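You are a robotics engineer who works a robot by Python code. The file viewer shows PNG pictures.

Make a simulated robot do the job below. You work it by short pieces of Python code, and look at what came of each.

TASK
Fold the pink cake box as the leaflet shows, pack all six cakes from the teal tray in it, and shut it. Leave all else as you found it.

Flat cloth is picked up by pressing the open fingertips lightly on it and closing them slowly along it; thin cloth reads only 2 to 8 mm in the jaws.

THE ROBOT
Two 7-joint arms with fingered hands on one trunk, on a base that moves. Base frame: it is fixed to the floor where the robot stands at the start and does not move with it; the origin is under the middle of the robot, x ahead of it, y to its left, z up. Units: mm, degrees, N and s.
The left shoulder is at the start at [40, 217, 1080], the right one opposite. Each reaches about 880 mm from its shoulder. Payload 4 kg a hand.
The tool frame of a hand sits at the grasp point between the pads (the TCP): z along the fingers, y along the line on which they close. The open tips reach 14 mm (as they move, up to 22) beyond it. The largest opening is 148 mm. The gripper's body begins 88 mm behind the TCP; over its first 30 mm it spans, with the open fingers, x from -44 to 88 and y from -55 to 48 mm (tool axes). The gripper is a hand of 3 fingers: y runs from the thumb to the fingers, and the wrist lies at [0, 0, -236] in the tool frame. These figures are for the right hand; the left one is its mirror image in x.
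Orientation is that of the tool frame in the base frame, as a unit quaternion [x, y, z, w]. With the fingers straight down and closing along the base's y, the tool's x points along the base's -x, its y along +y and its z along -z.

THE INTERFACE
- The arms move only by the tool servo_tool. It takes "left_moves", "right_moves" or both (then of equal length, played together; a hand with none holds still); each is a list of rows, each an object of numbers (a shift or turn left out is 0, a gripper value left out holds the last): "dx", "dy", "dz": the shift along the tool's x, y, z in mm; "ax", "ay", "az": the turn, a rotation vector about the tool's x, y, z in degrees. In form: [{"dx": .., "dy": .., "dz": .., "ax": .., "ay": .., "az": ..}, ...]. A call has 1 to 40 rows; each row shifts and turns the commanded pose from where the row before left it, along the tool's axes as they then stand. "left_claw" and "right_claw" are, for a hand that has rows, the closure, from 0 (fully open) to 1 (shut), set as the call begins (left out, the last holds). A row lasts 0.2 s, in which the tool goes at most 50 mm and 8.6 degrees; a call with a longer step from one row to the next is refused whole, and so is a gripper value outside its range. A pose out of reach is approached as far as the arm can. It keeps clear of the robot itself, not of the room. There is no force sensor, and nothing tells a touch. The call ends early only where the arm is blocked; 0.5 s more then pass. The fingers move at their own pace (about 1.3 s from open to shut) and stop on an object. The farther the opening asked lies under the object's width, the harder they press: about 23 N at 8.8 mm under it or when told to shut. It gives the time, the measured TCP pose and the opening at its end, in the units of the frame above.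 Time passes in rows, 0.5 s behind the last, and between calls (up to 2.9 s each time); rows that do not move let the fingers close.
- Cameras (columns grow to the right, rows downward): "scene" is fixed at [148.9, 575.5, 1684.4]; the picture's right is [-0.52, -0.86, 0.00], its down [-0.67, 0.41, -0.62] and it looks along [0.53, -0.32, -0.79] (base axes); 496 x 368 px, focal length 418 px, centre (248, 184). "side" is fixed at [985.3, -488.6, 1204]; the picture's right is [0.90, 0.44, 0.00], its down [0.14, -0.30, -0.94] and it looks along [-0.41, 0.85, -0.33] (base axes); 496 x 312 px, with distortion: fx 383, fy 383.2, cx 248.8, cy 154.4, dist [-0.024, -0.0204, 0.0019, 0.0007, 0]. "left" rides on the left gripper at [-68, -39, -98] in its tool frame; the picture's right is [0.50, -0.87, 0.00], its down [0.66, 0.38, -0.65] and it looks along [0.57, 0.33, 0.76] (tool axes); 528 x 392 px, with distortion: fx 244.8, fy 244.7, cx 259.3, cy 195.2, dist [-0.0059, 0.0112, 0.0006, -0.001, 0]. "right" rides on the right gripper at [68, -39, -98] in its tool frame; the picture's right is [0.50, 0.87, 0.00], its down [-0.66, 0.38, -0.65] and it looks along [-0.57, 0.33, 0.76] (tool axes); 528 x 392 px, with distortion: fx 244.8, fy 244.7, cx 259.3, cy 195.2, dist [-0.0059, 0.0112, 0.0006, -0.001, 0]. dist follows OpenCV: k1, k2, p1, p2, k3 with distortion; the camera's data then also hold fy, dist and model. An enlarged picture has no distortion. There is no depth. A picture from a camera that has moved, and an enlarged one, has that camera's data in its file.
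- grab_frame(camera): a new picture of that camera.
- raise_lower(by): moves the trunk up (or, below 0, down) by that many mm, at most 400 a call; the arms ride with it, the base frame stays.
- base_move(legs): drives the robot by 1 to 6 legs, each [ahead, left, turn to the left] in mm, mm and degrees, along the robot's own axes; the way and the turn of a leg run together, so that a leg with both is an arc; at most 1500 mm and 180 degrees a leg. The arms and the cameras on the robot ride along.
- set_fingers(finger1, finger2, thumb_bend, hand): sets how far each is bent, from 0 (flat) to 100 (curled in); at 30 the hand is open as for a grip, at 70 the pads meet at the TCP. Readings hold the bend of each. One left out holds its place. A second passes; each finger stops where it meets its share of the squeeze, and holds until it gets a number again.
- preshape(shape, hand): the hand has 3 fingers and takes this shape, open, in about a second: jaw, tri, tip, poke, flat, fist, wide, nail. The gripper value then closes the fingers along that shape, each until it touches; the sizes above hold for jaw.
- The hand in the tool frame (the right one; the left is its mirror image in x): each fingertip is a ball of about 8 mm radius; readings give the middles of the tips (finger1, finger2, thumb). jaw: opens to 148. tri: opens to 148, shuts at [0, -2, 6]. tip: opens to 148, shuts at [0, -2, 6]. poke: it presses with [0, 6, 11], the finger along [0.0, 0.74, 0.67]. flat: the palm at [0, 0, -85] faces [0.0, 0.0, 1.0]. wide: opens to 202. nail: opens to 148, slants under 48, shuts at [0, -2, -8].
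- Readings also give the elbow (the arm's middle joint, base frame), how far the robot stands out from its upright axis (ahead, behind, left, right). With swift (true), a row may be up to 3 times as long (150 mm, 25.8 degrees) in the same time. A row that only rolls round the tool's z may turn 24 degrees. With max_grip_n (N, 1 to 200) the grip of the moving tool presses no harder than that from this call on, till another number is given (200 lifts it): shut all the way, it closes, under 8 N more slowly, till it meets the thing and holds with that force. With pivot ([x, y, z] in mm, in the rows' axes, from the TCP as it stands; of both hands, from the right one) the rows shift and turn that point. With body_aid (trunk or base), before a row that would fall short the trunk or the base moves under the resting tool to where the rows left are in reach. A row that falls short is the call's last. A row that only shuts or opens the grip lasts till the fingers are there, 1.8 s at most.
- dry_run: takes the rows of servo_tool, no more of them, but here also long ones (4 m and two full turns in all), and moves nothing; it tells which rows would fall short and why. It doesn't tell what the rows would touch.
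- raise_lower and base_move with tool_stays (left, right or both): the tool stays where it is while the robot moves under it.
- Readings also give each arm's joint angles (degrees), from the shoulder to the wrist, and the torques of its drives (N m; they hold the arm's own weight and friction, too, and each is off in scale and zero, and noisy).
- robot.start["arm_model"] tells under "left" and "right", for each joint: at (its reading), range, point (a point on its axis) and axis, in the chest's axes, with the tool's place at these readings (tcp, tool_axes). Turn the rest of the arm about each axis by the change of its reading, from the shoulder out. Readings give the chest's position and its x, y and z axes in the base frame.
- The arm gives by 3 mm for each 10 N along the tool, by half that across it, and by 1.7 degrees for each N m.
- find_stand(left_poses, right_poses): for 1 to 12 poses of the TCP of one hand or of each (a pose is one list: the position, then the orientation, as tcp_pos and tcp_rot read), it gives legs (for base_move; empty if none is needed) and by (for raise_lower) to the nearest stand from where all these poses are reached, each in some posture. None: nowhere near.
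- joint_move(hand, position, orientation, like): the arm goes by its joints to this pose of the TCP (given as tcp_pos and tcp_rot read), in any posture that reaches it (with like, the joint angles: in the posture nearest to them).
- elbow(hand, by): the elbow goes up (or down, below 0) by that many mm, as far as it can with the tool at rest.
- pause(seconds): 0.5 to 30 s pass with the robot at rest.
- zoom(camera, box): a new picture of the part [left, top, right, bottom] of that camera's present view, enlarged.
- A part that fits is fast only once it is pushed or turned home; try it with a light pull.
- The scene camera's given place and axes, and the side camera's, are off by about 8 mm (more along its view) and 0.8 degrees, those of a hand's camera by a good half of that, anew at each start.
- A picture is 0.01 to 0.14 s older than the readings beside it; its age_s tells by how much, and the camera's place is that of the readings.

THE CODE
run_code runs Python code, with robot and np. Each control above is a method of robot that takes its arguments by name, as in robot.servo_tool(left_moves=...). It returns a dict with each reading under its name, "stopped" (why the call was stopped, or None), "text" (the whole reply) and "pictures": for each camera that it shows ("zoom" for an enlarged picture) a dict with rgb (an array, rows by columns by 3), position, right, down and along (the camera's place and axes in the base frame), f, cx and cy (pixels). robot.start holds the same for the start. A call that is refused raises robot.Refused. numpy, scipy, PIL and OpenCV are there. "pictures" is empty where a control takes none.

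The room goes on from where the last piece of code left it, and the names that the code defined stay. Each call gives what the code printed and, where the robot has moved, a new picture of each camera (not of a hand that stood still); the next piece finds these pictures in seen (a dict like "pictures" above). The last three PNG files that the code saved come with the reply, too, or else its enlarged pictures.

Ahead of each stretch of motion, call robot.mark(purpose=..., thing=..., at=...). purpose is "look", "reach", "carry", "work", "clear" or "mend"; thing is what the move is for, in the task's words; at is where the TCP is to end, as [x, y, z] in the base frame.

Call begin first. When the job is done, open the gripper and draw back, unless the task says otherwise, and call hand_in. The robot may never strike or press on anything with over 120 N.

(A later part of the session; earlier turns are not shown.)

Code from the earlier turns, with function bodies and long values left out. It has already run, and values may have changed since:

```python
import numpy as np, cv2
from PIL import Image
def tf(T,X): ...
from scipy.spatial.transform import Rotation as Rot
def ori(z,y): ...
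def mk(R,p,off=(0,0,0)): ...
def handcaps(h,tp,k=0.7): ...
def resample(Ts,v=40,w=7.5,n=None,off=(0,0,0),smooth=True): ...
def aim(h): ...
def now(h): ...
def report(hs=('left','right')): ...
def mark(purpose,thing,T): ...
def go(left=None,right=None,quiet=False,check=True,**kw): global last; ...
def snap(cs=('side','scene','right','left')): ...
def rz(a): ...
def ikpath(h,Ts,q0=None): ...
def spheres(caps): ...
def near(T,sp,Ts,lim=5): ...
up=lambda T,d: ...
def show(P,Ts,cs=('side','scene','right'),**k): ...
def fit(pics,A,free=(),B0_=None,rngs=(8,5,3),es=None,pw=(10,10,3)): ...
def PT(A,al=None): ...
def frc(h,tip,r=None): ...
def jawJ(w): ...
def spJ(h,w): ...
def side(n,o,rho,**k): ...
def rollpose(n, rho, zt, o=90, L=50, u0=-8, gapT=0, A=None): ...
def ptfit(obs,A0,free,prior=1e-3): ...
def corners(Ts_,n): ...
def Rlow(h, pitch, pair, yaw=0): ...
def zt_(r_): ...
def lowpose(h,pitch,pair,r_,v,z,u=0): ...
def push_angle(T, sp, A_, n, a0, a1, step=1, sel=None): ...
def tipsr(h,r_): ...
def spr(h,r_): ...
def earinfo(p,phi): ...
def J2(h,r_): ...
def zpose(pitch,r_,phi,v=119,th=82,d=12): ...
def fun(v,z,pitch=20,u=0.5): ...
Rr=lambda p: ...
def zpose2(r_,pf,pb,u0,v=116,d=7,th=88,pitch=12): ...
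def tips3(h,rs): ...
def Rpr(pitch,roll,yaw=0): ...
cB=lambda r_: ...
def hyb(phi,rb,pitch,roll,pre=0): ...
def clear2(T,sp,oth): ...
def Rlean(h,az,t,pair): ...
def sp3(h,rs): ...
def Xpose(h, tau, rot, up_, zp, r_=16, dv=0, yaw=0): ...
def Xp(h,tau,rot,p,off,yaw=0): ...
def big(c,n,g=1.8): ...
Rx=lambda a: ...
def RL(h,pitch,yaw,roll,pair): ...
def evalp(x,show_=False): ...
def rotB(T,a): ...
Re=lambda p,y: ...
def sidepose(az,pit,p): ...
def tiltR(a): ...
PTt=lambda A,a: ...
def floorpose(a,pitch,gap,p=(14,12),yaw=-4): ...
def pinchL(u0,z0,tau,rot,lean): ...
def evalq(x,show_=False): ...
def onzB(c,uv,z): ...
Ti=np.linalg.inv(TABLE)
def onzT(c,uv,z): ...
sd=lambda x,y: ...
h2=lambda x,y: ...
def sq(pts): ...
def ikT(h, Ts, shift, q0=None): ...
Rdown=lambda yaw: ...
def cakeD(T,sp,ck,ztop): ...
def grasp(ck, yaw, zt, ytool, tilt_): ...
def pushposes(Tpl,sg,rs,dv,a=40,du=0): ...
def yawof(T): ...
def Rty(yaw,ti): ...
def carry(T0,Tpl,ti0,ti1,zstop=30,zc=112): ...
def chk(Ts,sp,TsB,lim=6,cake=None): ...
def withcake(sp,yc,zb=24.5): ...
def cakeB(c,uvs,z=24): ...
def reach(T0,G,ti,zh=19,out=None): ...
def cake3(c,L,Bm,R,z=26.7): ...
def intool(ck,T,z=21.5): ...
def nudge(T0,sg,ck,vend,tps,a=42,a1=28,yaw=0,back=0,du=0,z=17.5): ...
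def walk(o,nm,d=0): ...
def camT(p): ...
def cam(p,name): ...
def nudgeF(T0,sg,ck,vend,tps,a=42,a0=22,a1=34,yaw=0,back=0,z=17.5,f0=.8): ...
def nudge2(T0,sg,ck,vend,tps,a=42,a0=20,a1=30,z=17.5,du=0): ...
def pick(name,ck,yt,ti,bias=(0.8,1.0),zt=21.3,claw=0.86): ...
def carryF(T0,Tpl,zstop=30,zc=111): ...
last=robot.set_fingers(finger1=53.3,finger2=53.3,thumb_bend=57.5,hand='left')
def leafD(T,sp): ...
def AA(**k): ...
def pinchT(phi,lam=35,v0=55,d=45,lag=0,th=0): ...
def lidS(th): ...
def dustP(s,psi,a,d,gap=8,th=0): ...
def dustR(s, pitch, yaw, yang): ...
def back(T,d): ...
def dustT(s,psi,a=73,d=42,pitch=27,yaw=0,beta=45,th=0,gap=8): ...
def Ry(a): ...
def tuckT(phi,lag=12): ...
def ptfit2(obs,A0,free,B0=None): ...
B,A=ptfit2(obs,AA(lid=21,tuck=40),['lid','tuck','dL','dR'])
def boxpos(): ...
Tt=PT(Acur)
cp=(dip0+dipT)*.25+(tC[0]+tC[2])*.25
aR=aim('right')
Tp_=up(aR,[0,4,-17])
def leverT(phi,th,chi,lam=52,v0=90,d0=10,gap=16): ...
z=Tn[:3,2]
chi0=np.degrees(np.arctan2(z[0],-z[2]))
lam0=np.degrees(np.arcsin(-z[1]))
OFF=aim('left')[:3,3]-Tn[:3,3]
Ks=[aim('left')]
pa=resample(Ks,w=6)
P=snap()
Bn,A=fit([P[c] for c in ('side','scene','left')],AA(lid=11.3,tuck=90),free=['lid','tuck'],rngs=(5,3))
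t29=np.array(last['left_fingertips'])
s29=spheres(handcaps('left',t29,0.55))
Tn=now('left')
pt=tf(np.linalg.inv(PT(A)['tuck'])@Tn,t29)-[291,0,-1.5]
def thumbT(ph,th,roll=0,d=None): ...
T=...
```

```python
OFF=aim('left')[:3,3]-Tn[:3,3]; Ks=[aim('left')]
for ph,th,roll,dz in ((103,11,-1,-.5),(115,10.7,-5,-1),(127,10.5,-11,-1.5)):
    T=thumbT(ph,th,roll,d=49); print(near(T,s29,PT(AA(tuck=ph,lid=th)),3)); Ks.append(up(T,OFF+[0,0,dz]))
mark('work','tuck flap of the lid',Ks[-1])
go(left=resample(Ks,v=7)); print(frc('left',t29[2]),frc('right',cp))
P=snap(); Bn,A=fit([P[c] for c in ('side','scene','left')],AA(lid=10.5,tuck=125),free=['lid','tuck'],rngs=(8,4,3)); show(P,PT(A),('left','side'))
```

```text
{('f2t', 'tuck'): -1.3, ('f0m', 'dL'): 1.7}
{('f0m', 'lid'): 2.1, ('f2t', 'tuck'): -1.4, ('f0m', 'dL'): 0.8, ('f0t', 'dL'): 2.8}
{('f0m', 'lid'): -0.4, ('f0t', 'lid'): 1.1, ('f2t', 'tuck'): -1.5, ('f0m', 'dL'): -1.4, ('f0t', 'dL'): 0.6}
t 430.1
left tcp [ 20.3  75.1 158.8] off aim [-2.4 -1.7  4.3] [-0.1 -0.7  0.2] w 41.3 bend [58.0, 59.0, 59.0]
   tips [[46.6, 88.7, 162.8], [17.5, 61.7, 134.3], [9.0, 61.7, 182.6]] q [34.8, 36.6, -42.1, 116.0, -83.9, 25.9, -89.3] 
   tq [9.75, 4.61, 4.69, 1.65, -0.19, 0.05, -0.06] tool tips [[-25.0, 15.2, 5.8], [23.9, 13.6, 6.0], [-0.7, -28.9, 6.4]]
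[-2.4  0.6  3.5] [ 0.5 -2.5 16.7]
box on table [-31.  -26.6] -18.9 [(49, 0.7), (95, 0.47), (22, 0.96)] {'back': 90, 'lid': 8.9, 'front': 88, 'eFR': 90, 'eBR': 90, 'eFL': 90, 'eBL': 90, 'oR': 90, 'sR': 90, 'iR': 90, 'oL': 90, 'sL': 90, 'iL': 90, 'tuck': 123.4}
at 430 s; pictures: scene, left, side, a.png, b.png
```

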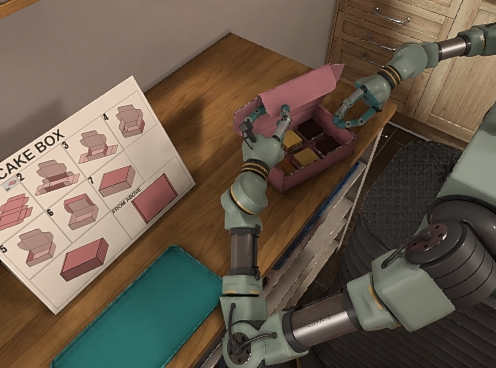

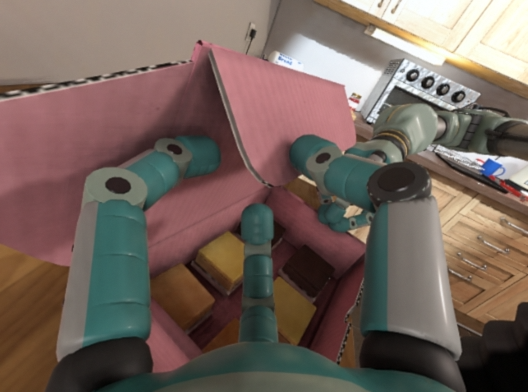

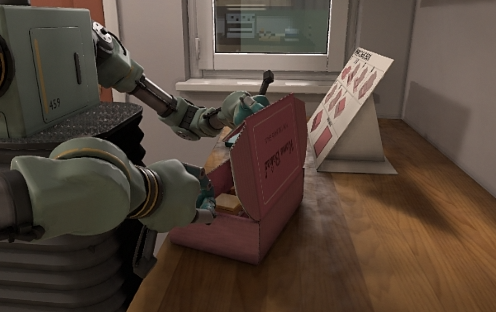

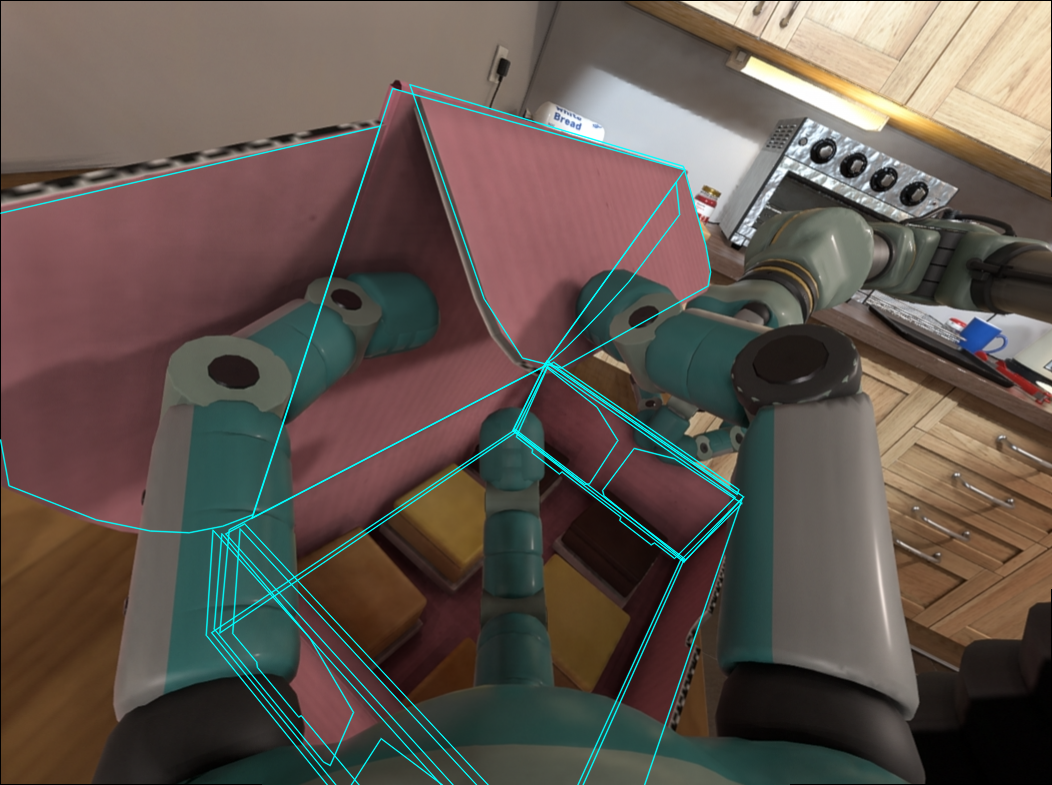

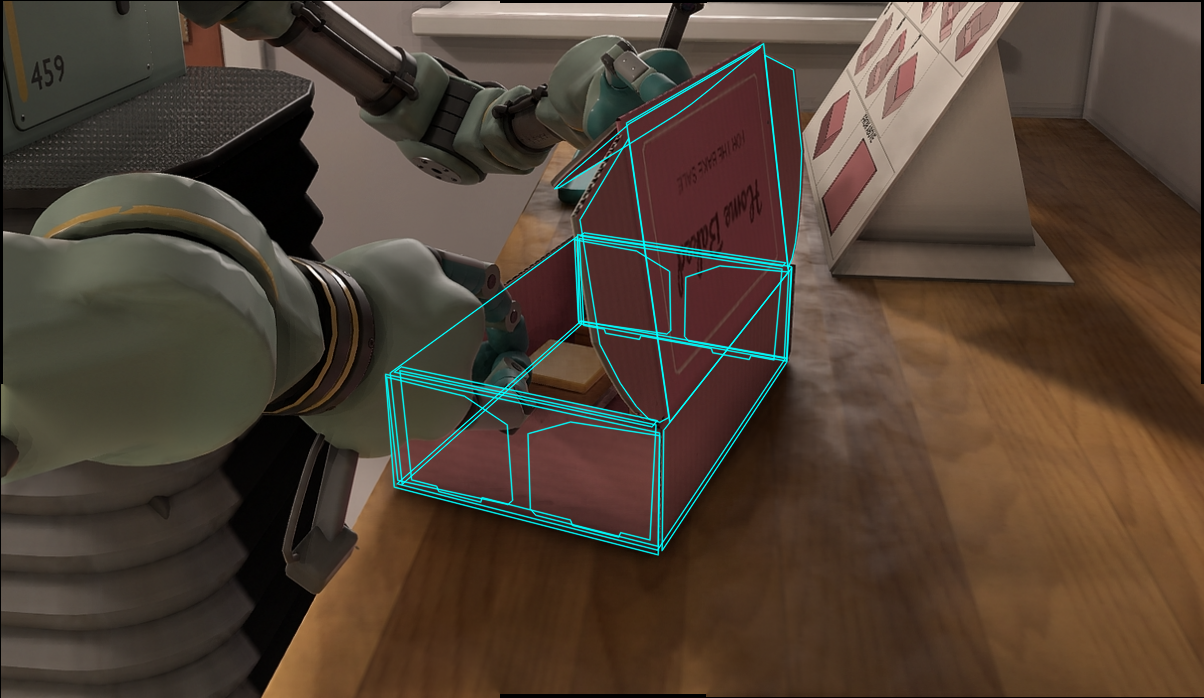

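```python
B=Bn; BT=Ti@B; TB=np.linalg.inv(BT)
t29=np.array(last['left_fingertips']); s29=spheres(handcaps('left',t29,0.55)); Tn=now('left')
pt=tf(np.linalg.inv(PT(A)['tuck'])@Tn,t29)-[291,0,-1.5]; print(pt.round(1))
def lidP(a,v,n,th): return tf(PT(AA(lid=th))['lid'],[143.5+a,v,n-1.5])
def hookT(psi,th=8,a=70,d=50,gap=8,yaw=-24,pitch=18): return mk(dustR(1,pitch,yaw,300),dustP(1,psi,a,d,gap,th),t29[0])
Rh=hookT(0)[:3,:3]
K=[Tn,up(thumbT(103,9,-8,d=50),[0,6,0]),up(thumbT(86,9,-14,d=53),[0,26,0]),up(thumbT(78,9,-14,d=58),[-4,56,0]),mk(dustR(1,10,-32,296),lidP(92,178,22,8),t29[0]),mk(Rh,lidP(72,183,-10,8),t29[0]),hookT(0,d=52,gap=14)]
for T,ph in zip(K,(123,103,86,72,70,70,70)): print(T[:3,3].round(),near(T,s29,PT(AA(lid=9,tuck=ph)),6),leafD(T,s29))
pa=resample(K,v=[10,14,20,30,18,14],w=7,off=t29[0]); print(len(pa),chk(pa[7:],s29,PT(AA(lid=9,tuck=70)),8)); Q=ikpath('left',pa); print(Q[::3])
q=Q[-1][:7]
for psi,d in ((0,50),(35,48),(70,45),(103,43)):
    T=hookT(psi,d=d); q=ikpath('left',[T,T],q)[-1][:7]; print(psi,near(T,s29,PT(AA(lid=8,tuck=70,dL=psi)),8),q)
```

```text
[[37.9 87.2 31.6]
 [78.4 59.9 33.4]
 [52.1 59.8 -8.1]]
[ 20.  73. 159.] {('f0m', 'lid'): 1.4, ('f0t', 'lid'): 3.4, ('f2t', 'tuck'): -1.9, ('f0m', 'dL'): 1.3, ('f0t', 'dL'): 3.3} (168, 'palm')
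[ 12.  77. 175.] {('f2t', 'tuck'): -1.5} (176, 'palm')
[  6.  95. 188.] {('f2t', 'tuck'): -1.6} (171, 'f0p')
[ -2. 125. 196.] {} (159, 'f0p')
[ 14. 167. 158.] {} (109, 'f0p')
[ 47. 176. 141.] {} (77, 'f0p')
[ 53. 151. 140.] {('f2t', 'dL'): 6.0} (91, 'f0p')
13 {('f2t', 'dL'): 6.0, ('f0t', 'dL'): 7.4}
[[  34.   36.  -42.  115.  -83.   27.  -92.    0.]
 [  37.   41.  -41.  118.  -81.   26.  -74.    0.]
 [  38.   46.  -36.  114.  -74.   40.  -84.    0.]
 [  52.   44.  -45.   96.  -76.   64. -100.    0.]
 [  57.   40.  -49.   91.  -80.   68. -103.    0.]]
0 {('f0t', 'dL'): 0.2} [  56.   40.  -49.   93.  -80.   67. -102.]
35 {('f0t', 'dL'): 0.0} [ 53.  44. -48. 100. -80.  64. -99.]
70 {('f0t', 'dL'): -0.1} [ 51.  45. -48. 106. -82.  60. -93.]
103 {('f0t', 'dL'): -0.2} [ 51.  43. -49. 110. -86.  57. -87.]
at 430 s; pictures: none, as the robot has not moved
```

```python
K[0]=aim('left'); K[1]=up(K[1],[1.5,1,-2.5]); K[2]=up(K[2],[1.5,1,-1.5]); K[-1]=up(K[-1],[1.5,1,0]); K[-2]=up(K[-2],[1.5,1,0])
pa=resample(K,v=[9,12,18,26,16,13],w=7,off=t29[0])
mark('reach','left dust flap of the lid',K[-1])
go(left=pa)
P=snap(); Bn,A=fit([P[c] for c in ('side','scene','left')],AA(lid=8,tuck=72),free=['lid','tuck','dL','dR'],rngs=(12,6,3)); show(P,PT(A),('left','side','scene'))
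```

```text
t 434.1
left tcp [ 52.8 152.5 139.6] off aim [-1.4  0.5 -0.3] [-0.3 -0.1  0. ] w 41.6 bend [59.0, 59.0, 59.0]
   tips [[80.1, 158.5, 137.0], [39.5, 148.2, 115.2], [45.0, 135.3, 161.1]] q [57.1, 40.2, -48.8, 92.3, -79.4, 67.2, -102.6] 
   tq [15.2, 4.39, 6.86, 2.03, 0.62, -0.06, -0.02] tool tips [[-23.3, 14.4, 6.1], [23.9, 13.6, 6.0], [0.1, -28.1, 5.4]]
box on table [-32.  -28.8] -17.88 [(39, 1.23), (103, 0.61), (24, 1.23)] {'back': 90, 'lid': 6.6, 'front': 88, 'eFR': 90, 'eBR': 90, 'eFL': 90, 'eBL': 90, 'oR': 90, 'sR': 90, 'iR': 90, 'oL': 90, 'sL': 90, 'iL': 90, 'tuck': 67.7, 'dL': -2.4, 'dR': 2.7}
at 434 s; pictures: scene, left, side, a.png, b.png, c.png
```

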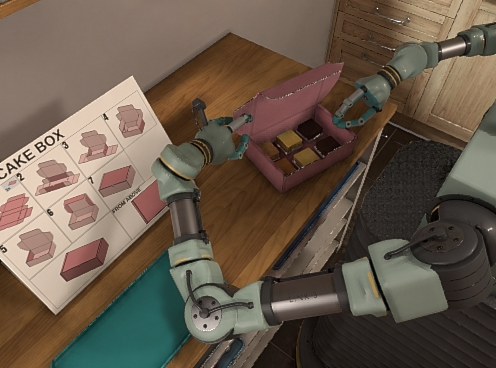

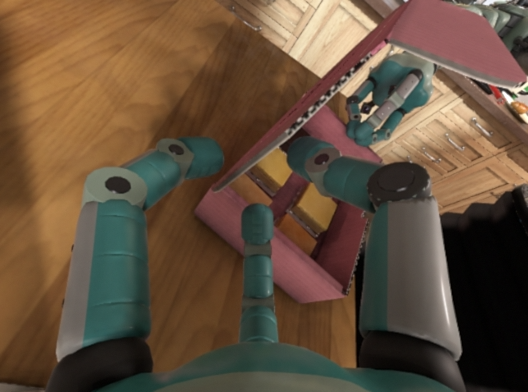

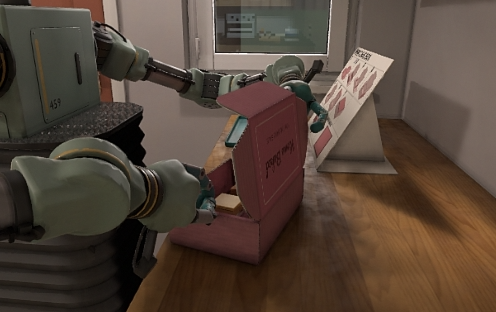

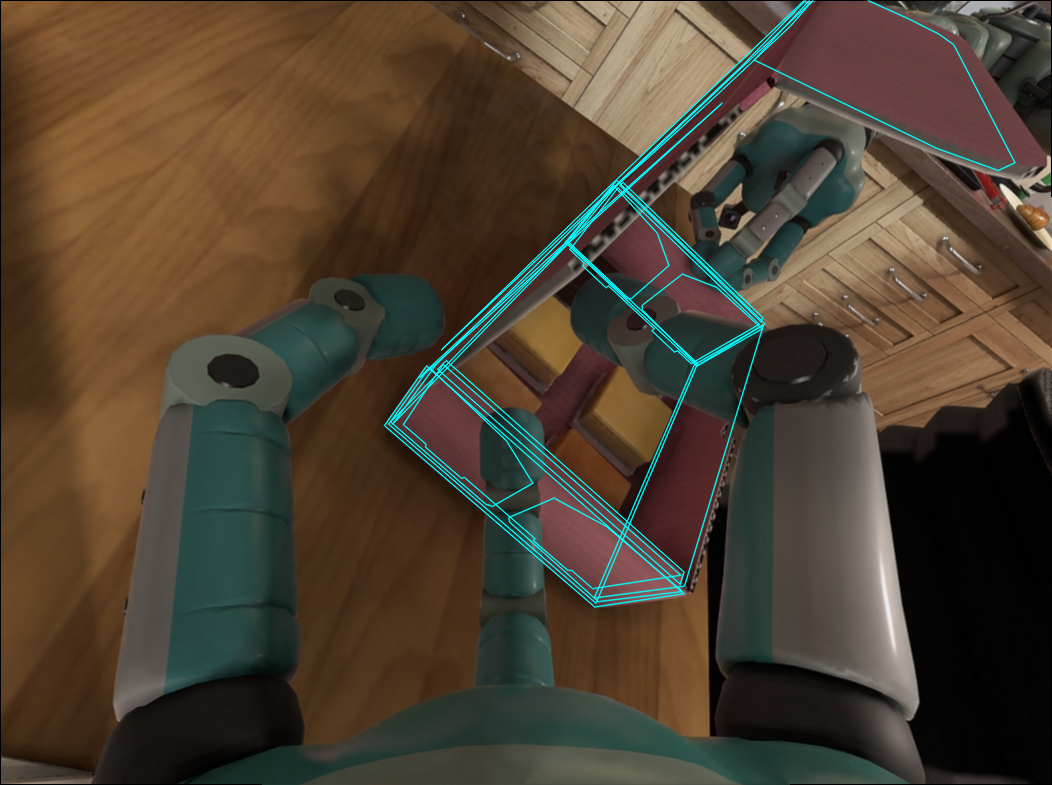

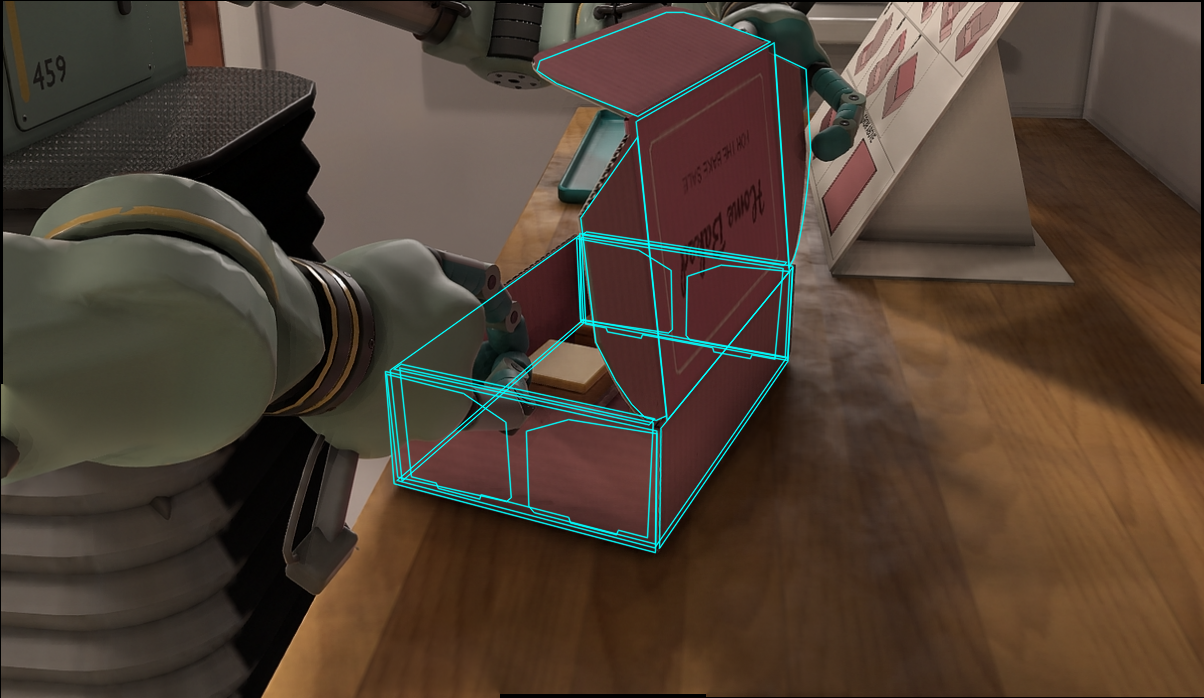

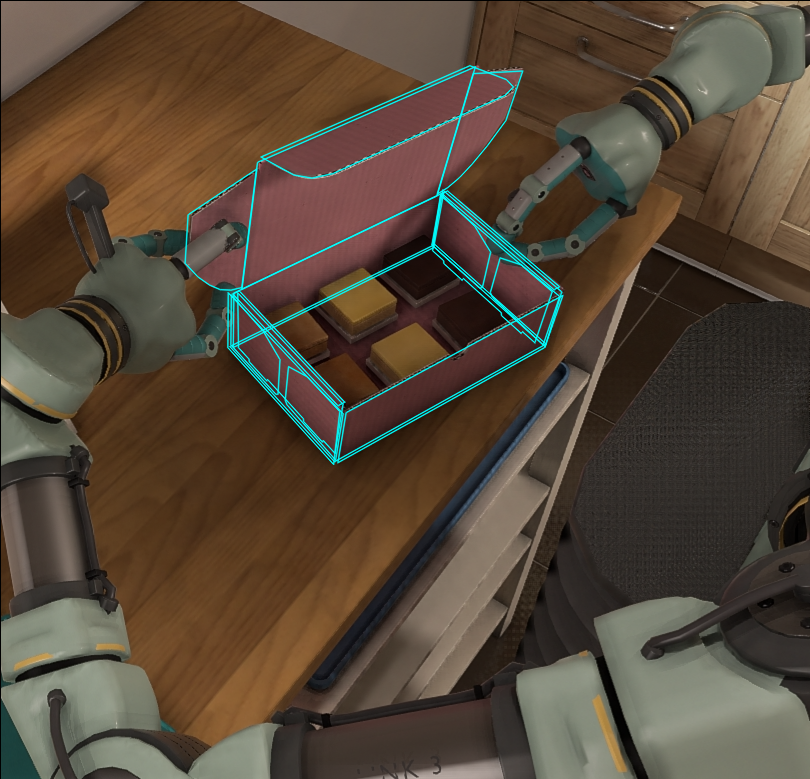

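```python
P=snap()
A=AA(lid=7.5,tuck=69,dL=0,dR=0)
show(P,PT(A),('side','scene','left'))
report()
```

```text
left tcp [ 52.8 152.5 139.6] off aim [-1.4  0.5 -0.3] [-0.3 -0.1  0. ] w 41.6 bend [59.0, 59.0, 59.0]
   tips [[80.1, 158.5, 137.0], [39.5, 148.2, 115.2], [45.0, 135.3, 161.1]] q [57.1, 40.2, -48.8, 92.3, -79.4, 67.2, -102.6] 
   tq [15.2, 4.39, 6.86, 2.03, 0.62, -0.06, -0.02] tool tips [[-23.3, 14.4, 6.1], [23.9, 13.6, 6.0], [0.1, -28.1, 5.4]]
right tcp [ -15.3 -108.5   79.6] off aim [ 0.8 -0.5  6.7] [-0.1 -0.   0.2] w 0.0 bend [71.0, 70.0, 70.0]
   tips [[-21.8, -103.4, 77.3], [-15.9, -99.3, 82.6], [-11.4, -103.7, 75.9]] q [54.0, 76.4, -70.0, 131.0, -79.6, 29.9, 73.4] 
   tq [3.63, 7.07, 1.13, 0.04, -0.47, 1.53, -0.47] tool tips [[3.2, 5.9, 5.5], [-5.5, 4.2, 6.8], [-1.0, -3.8, 6.1]]
at 434 s; pictures: a.png, b.png, c.png
```

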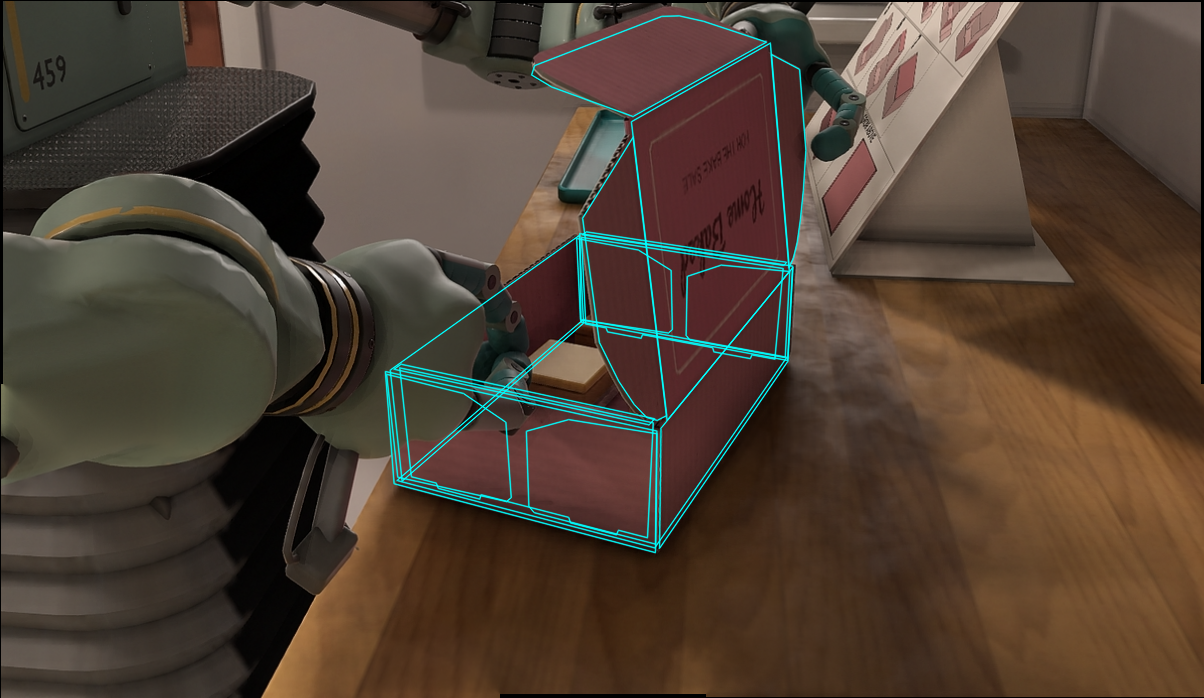

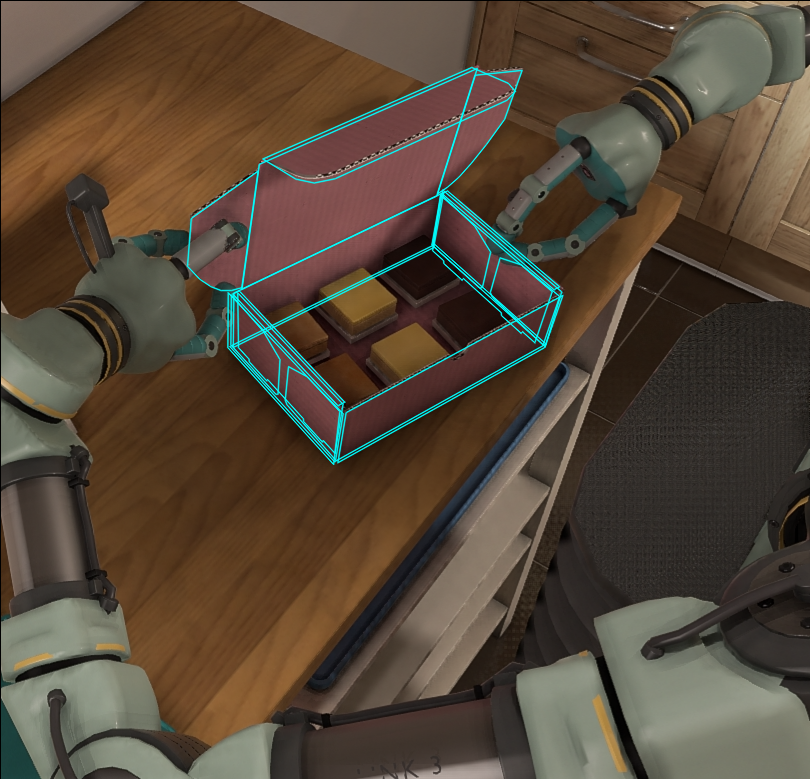

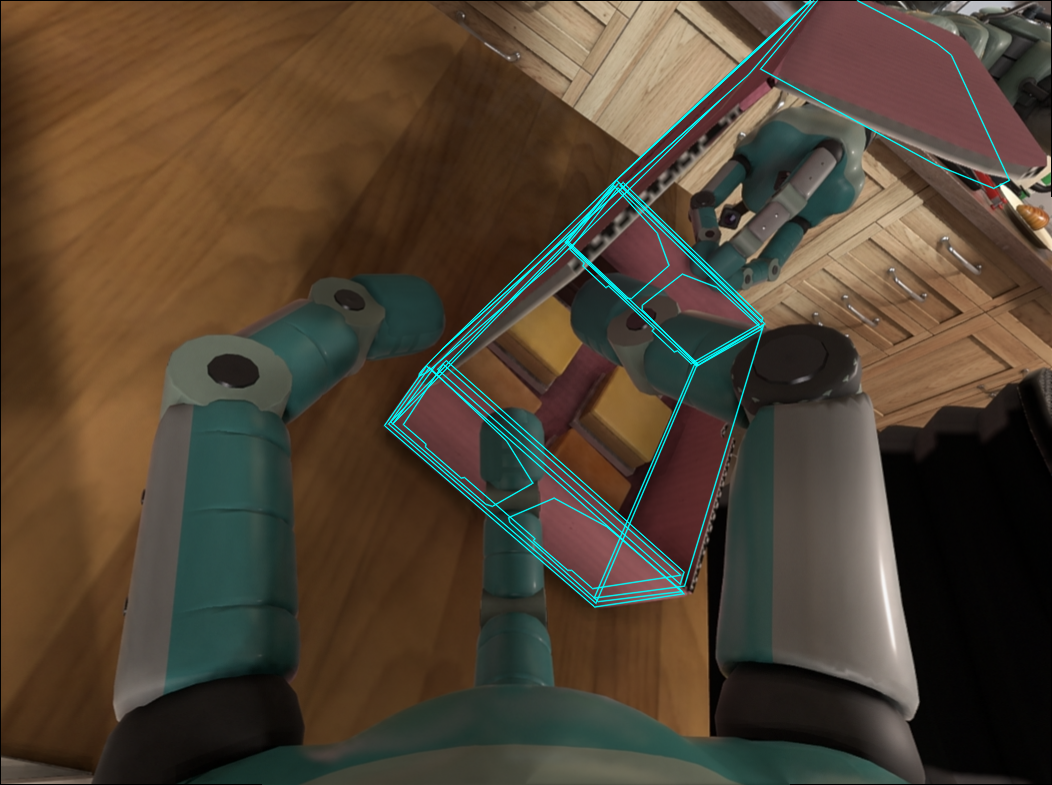

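```python
dd=lambda p:np.interp(p,[0,35,70,103],[50,48,45,43])
Ts=[aim('left')]+[hookT(p,th=8+p/15,d=dd(p)) for p in (0,15,30,45)]
for p,T in zip((0,0,15,30,45),Ts): print(p,T[:3,3].round(1),chk([T],s29,PT(AA(lid=8+p/15,tuck=69,dL=p)),4),leafD(T,s29))
mark('work','left dust flap of the cake box',Ts[-1])
go(left=resample(Ts,v=7,off=t29[0]))
P=snap()
Bn,A=fit([P[c] for c in ('side','scene')],AA(lid=12,tuck=69,dL=42,dR=0),free=['lid','dL','tuck'])
show(P,PT(A),('side','scene','left'))
```

```text
0 [ 54.2 152.  139.9] {} (90, 'f0p')
0 [ 46.8 149.  139.1] {('f0t', 'dL'): 0.2} (96, 'f0p')
15 [ 32.7 148.9 137. ] {('f0t', 'dL'): 0.1} (103, 'f0p')
30 [ 19.3 145.5 134.6] {('f0t', 'dL'): 0.1} (111, 'f0p')
45 [  7.6 139.  132.1] {('f0t', 'dL'): 0.0} (121, 'f0p')
t 436.2
left tcp [  7.9 139.9 132. ] off aim [ 0.2  0.9 -0. ] [-0.2 -0.2  0.3] w 41.5 bend [59.0, 59.0, 59.0]
   tips [[36.1, 146.7, 131.0], [-5.4, 135.6, 107.6], [0.1, 122.7, 153.5]] q [51.8, 45.3, -47.3, 104.3, -80.3, 61.4, -95.8] 
   tq [12.63, 3.84, 5.69, 4.32, 0.98, 0.47, -0.01] tool tips [[-25.0, 13.7, 5.5], [23.9, 13.6, 6.0], [0.1, -28.1, 5.4]]
box on table [-35.1 -31.4] -15.14 [(51, 1.29), (93, 0.8)] {'back': 90, 'lid': 17.6, 'front': 88, 'eFR': 90, 'eBR': 90, 'eFL': 90, 'eBL': 90, 'oR': 90, 'sR': 90, 'iR': 90, 'oL': 90, 'sL': 90, 'iL': 90, 'tuck': 61.5, 'dL': 18.7, 'dR': 0}
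at 436 s; pictures: scene, left, side, a.png, b.png, c.png
```

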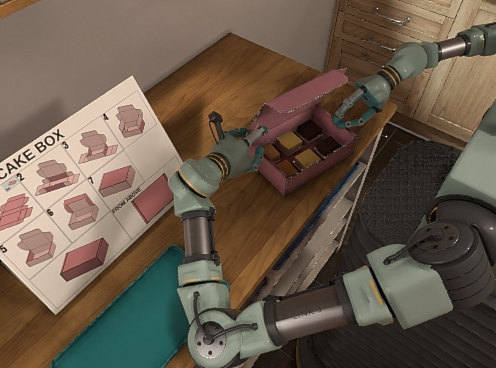

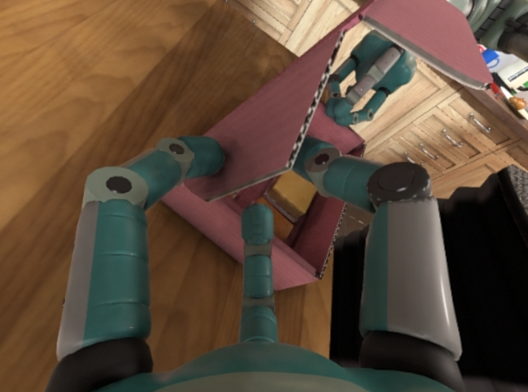

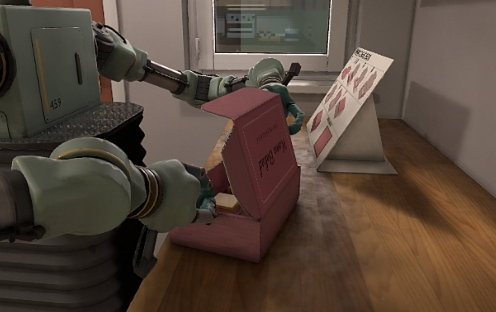

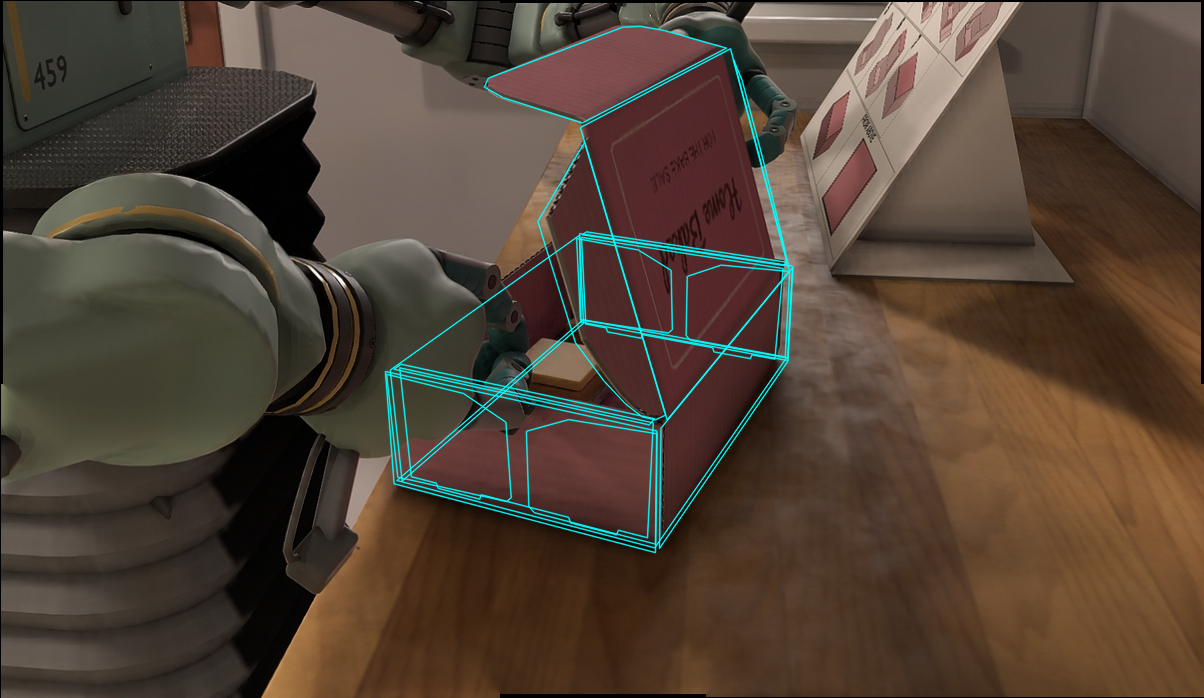

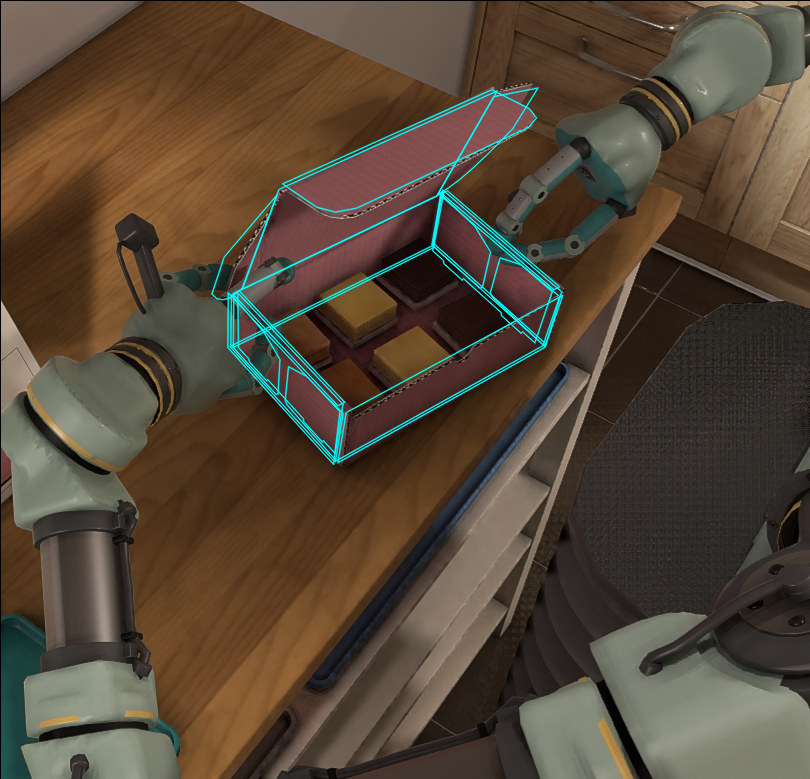

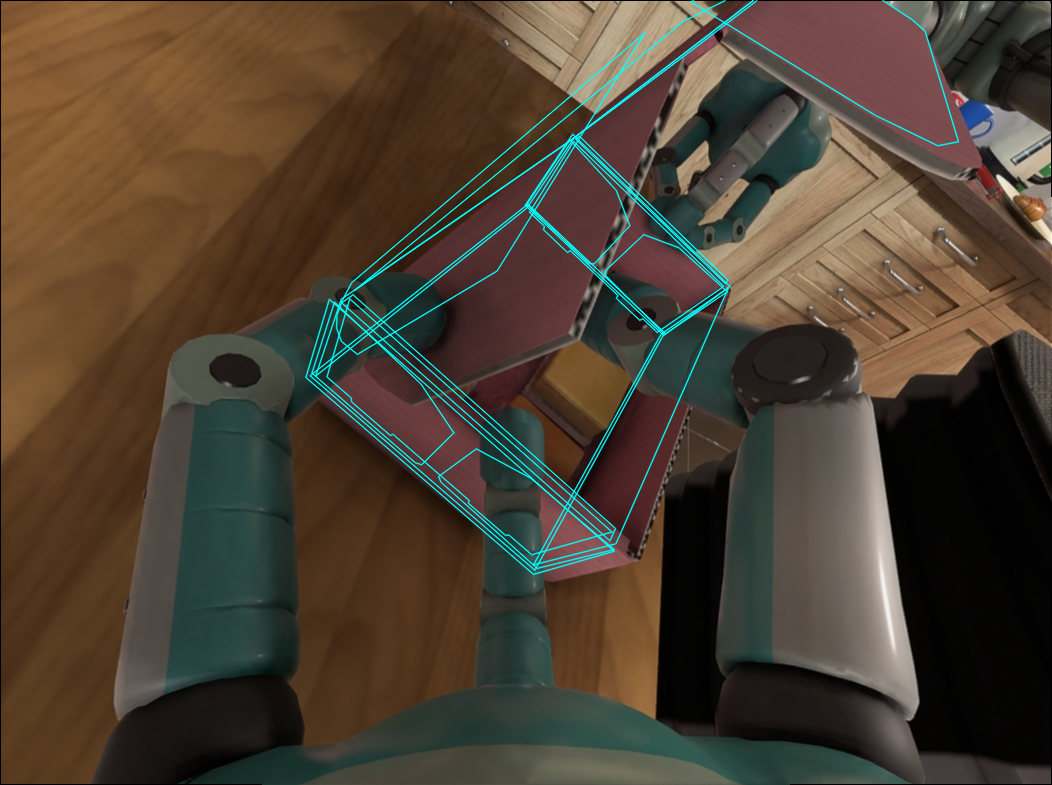

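```python
Bn2,A=fit([P[c] for c in ('side','scene','left')],AA(lid=16,tuck=66,dL=30,dR=0),free=['lid','dL','tuck'],B0_=Bn,rngs=(6,4,3))
Dd=np.linalg.inv(B)@Bn2
print(Dd[:3,3],np.degrees(np.arctan2(Dd[1,0],Dd[0,0])))
TsD={k:Dd@v for k,v in PT(A).items()}
show(P,TsD,('side','scene','left'))
print(near(now('left'),s29,TsD,8))
print(frc('left',np.array(last['left_fingertips'][0])))
```

```text
box on table [-37. -31.] -15.16 [(47, 0.89), (96, 0.8), (26, 0.74)] {'back': 90, 'lid': 16.9, 'front': 88, 'eFR': 90, 'eBR': 90, 'eFL': 90, 'eBL': 90, 'oR': 90, 'sR': 90, 'iR': 90, 'oL': 90, 'sL': 90, 'iL': 90, 'tuck': 62.8, 'dL': 24.6, 'dR': 0}
[-4.26 -6.05  0.  ] 3.7377120905302372
{('f0t', 'dL'): 4.0}
[ 2.9  3.5 -0.3]
at 436 s; pictures: a.png, b.png, c.png
```

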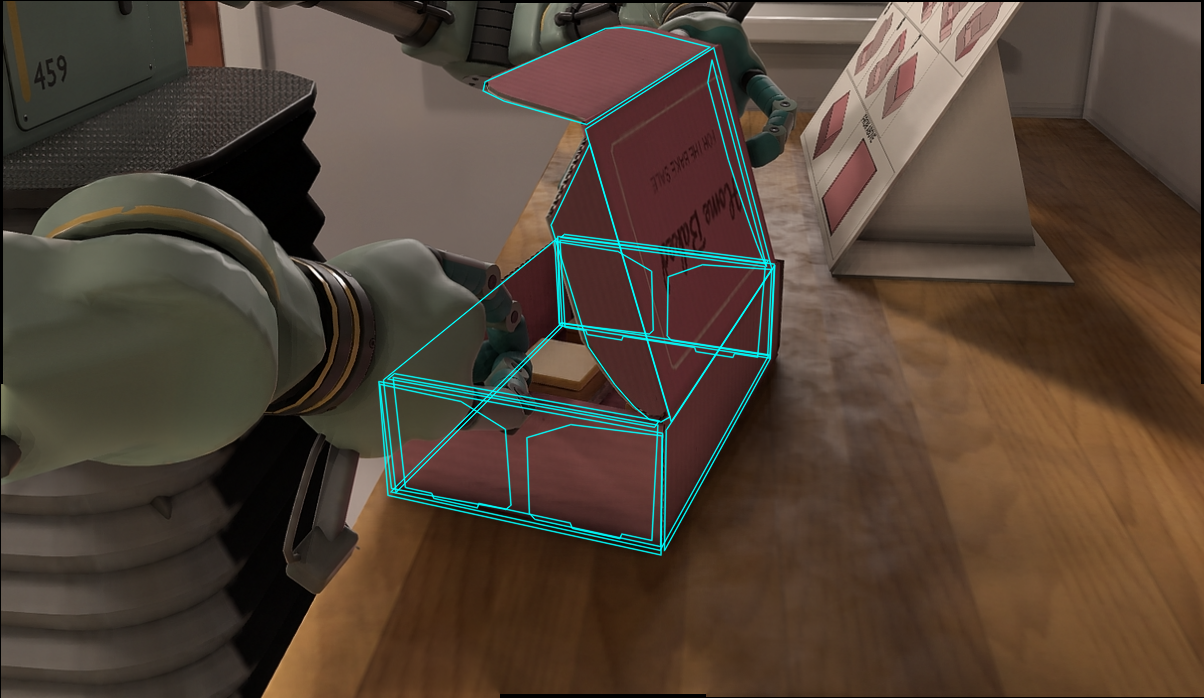

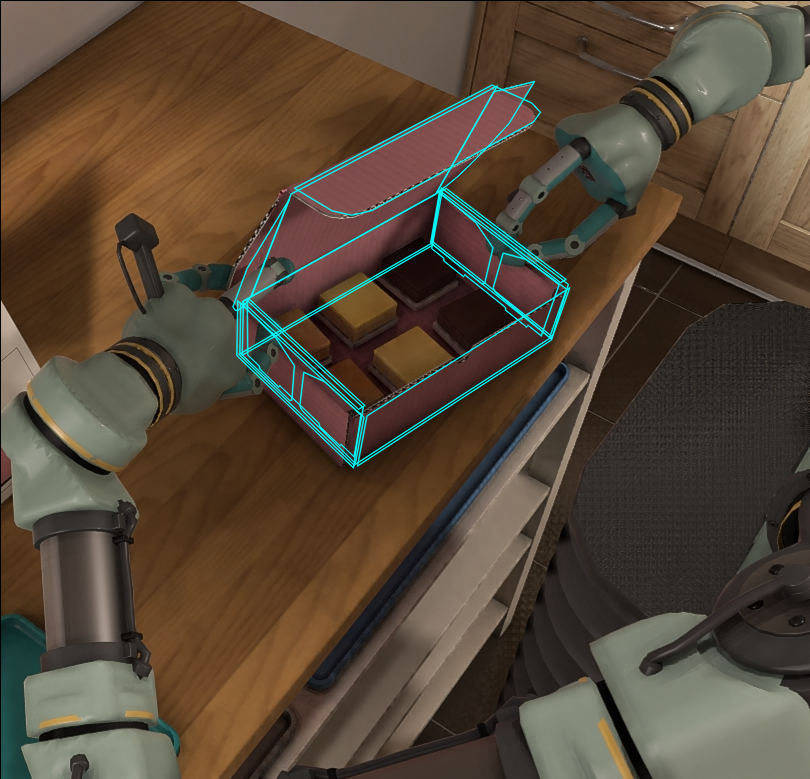

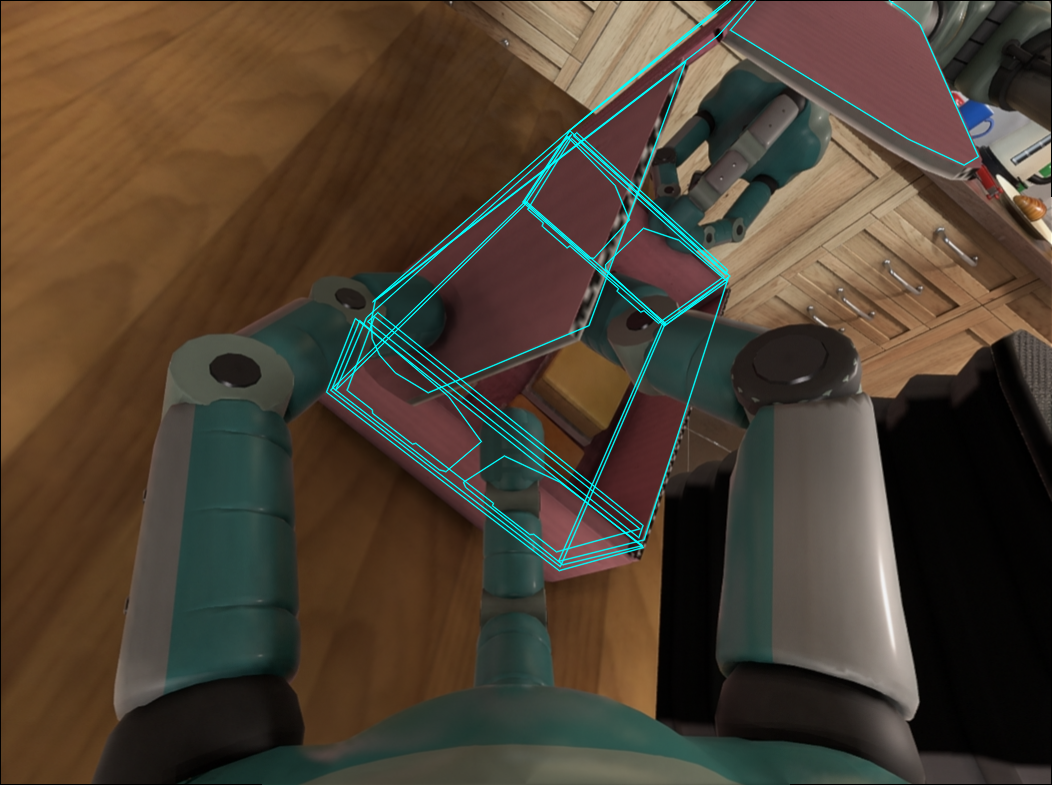

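```python
for n,c in zip('abc',('side','scene','left')): Image.fromarray(P[c]['rgb']).save(n+'.png')
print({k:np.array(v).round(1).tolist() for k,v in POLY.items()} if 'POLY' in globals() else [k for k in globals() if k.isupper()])
```

```text
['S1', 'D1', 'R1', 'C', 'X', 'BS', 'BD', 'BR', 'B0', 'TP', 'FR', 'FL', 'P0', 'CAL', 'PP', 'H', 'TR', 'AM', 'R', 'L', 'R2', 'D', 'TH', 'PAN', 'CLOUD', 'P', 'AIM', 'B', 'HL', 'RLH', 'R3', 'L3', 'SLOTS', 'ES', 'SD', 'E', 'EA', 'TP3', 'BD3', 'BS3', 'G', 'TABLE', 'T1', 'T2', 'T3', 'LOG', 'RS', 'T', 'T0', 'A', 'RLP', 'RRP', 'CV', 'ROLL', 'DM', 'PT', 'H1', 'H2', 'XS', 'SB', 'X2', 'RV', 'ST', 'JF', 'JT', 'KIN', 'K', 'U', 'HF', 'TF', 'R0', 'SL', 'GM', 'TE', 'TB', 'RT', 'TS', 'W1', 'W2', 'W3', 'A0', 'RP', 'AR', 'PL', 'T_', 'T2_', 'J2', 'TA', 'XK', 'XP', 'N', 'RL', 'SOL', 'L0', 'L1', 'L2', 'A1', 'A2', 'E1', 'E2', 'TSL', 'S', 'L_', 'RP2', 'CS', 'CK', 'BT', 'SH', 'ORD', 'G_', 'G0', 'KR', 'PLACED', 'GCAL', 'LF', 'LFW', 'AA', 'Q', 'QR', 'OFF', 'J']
at 436 s; pictures: a.png, b.png, c.png
```

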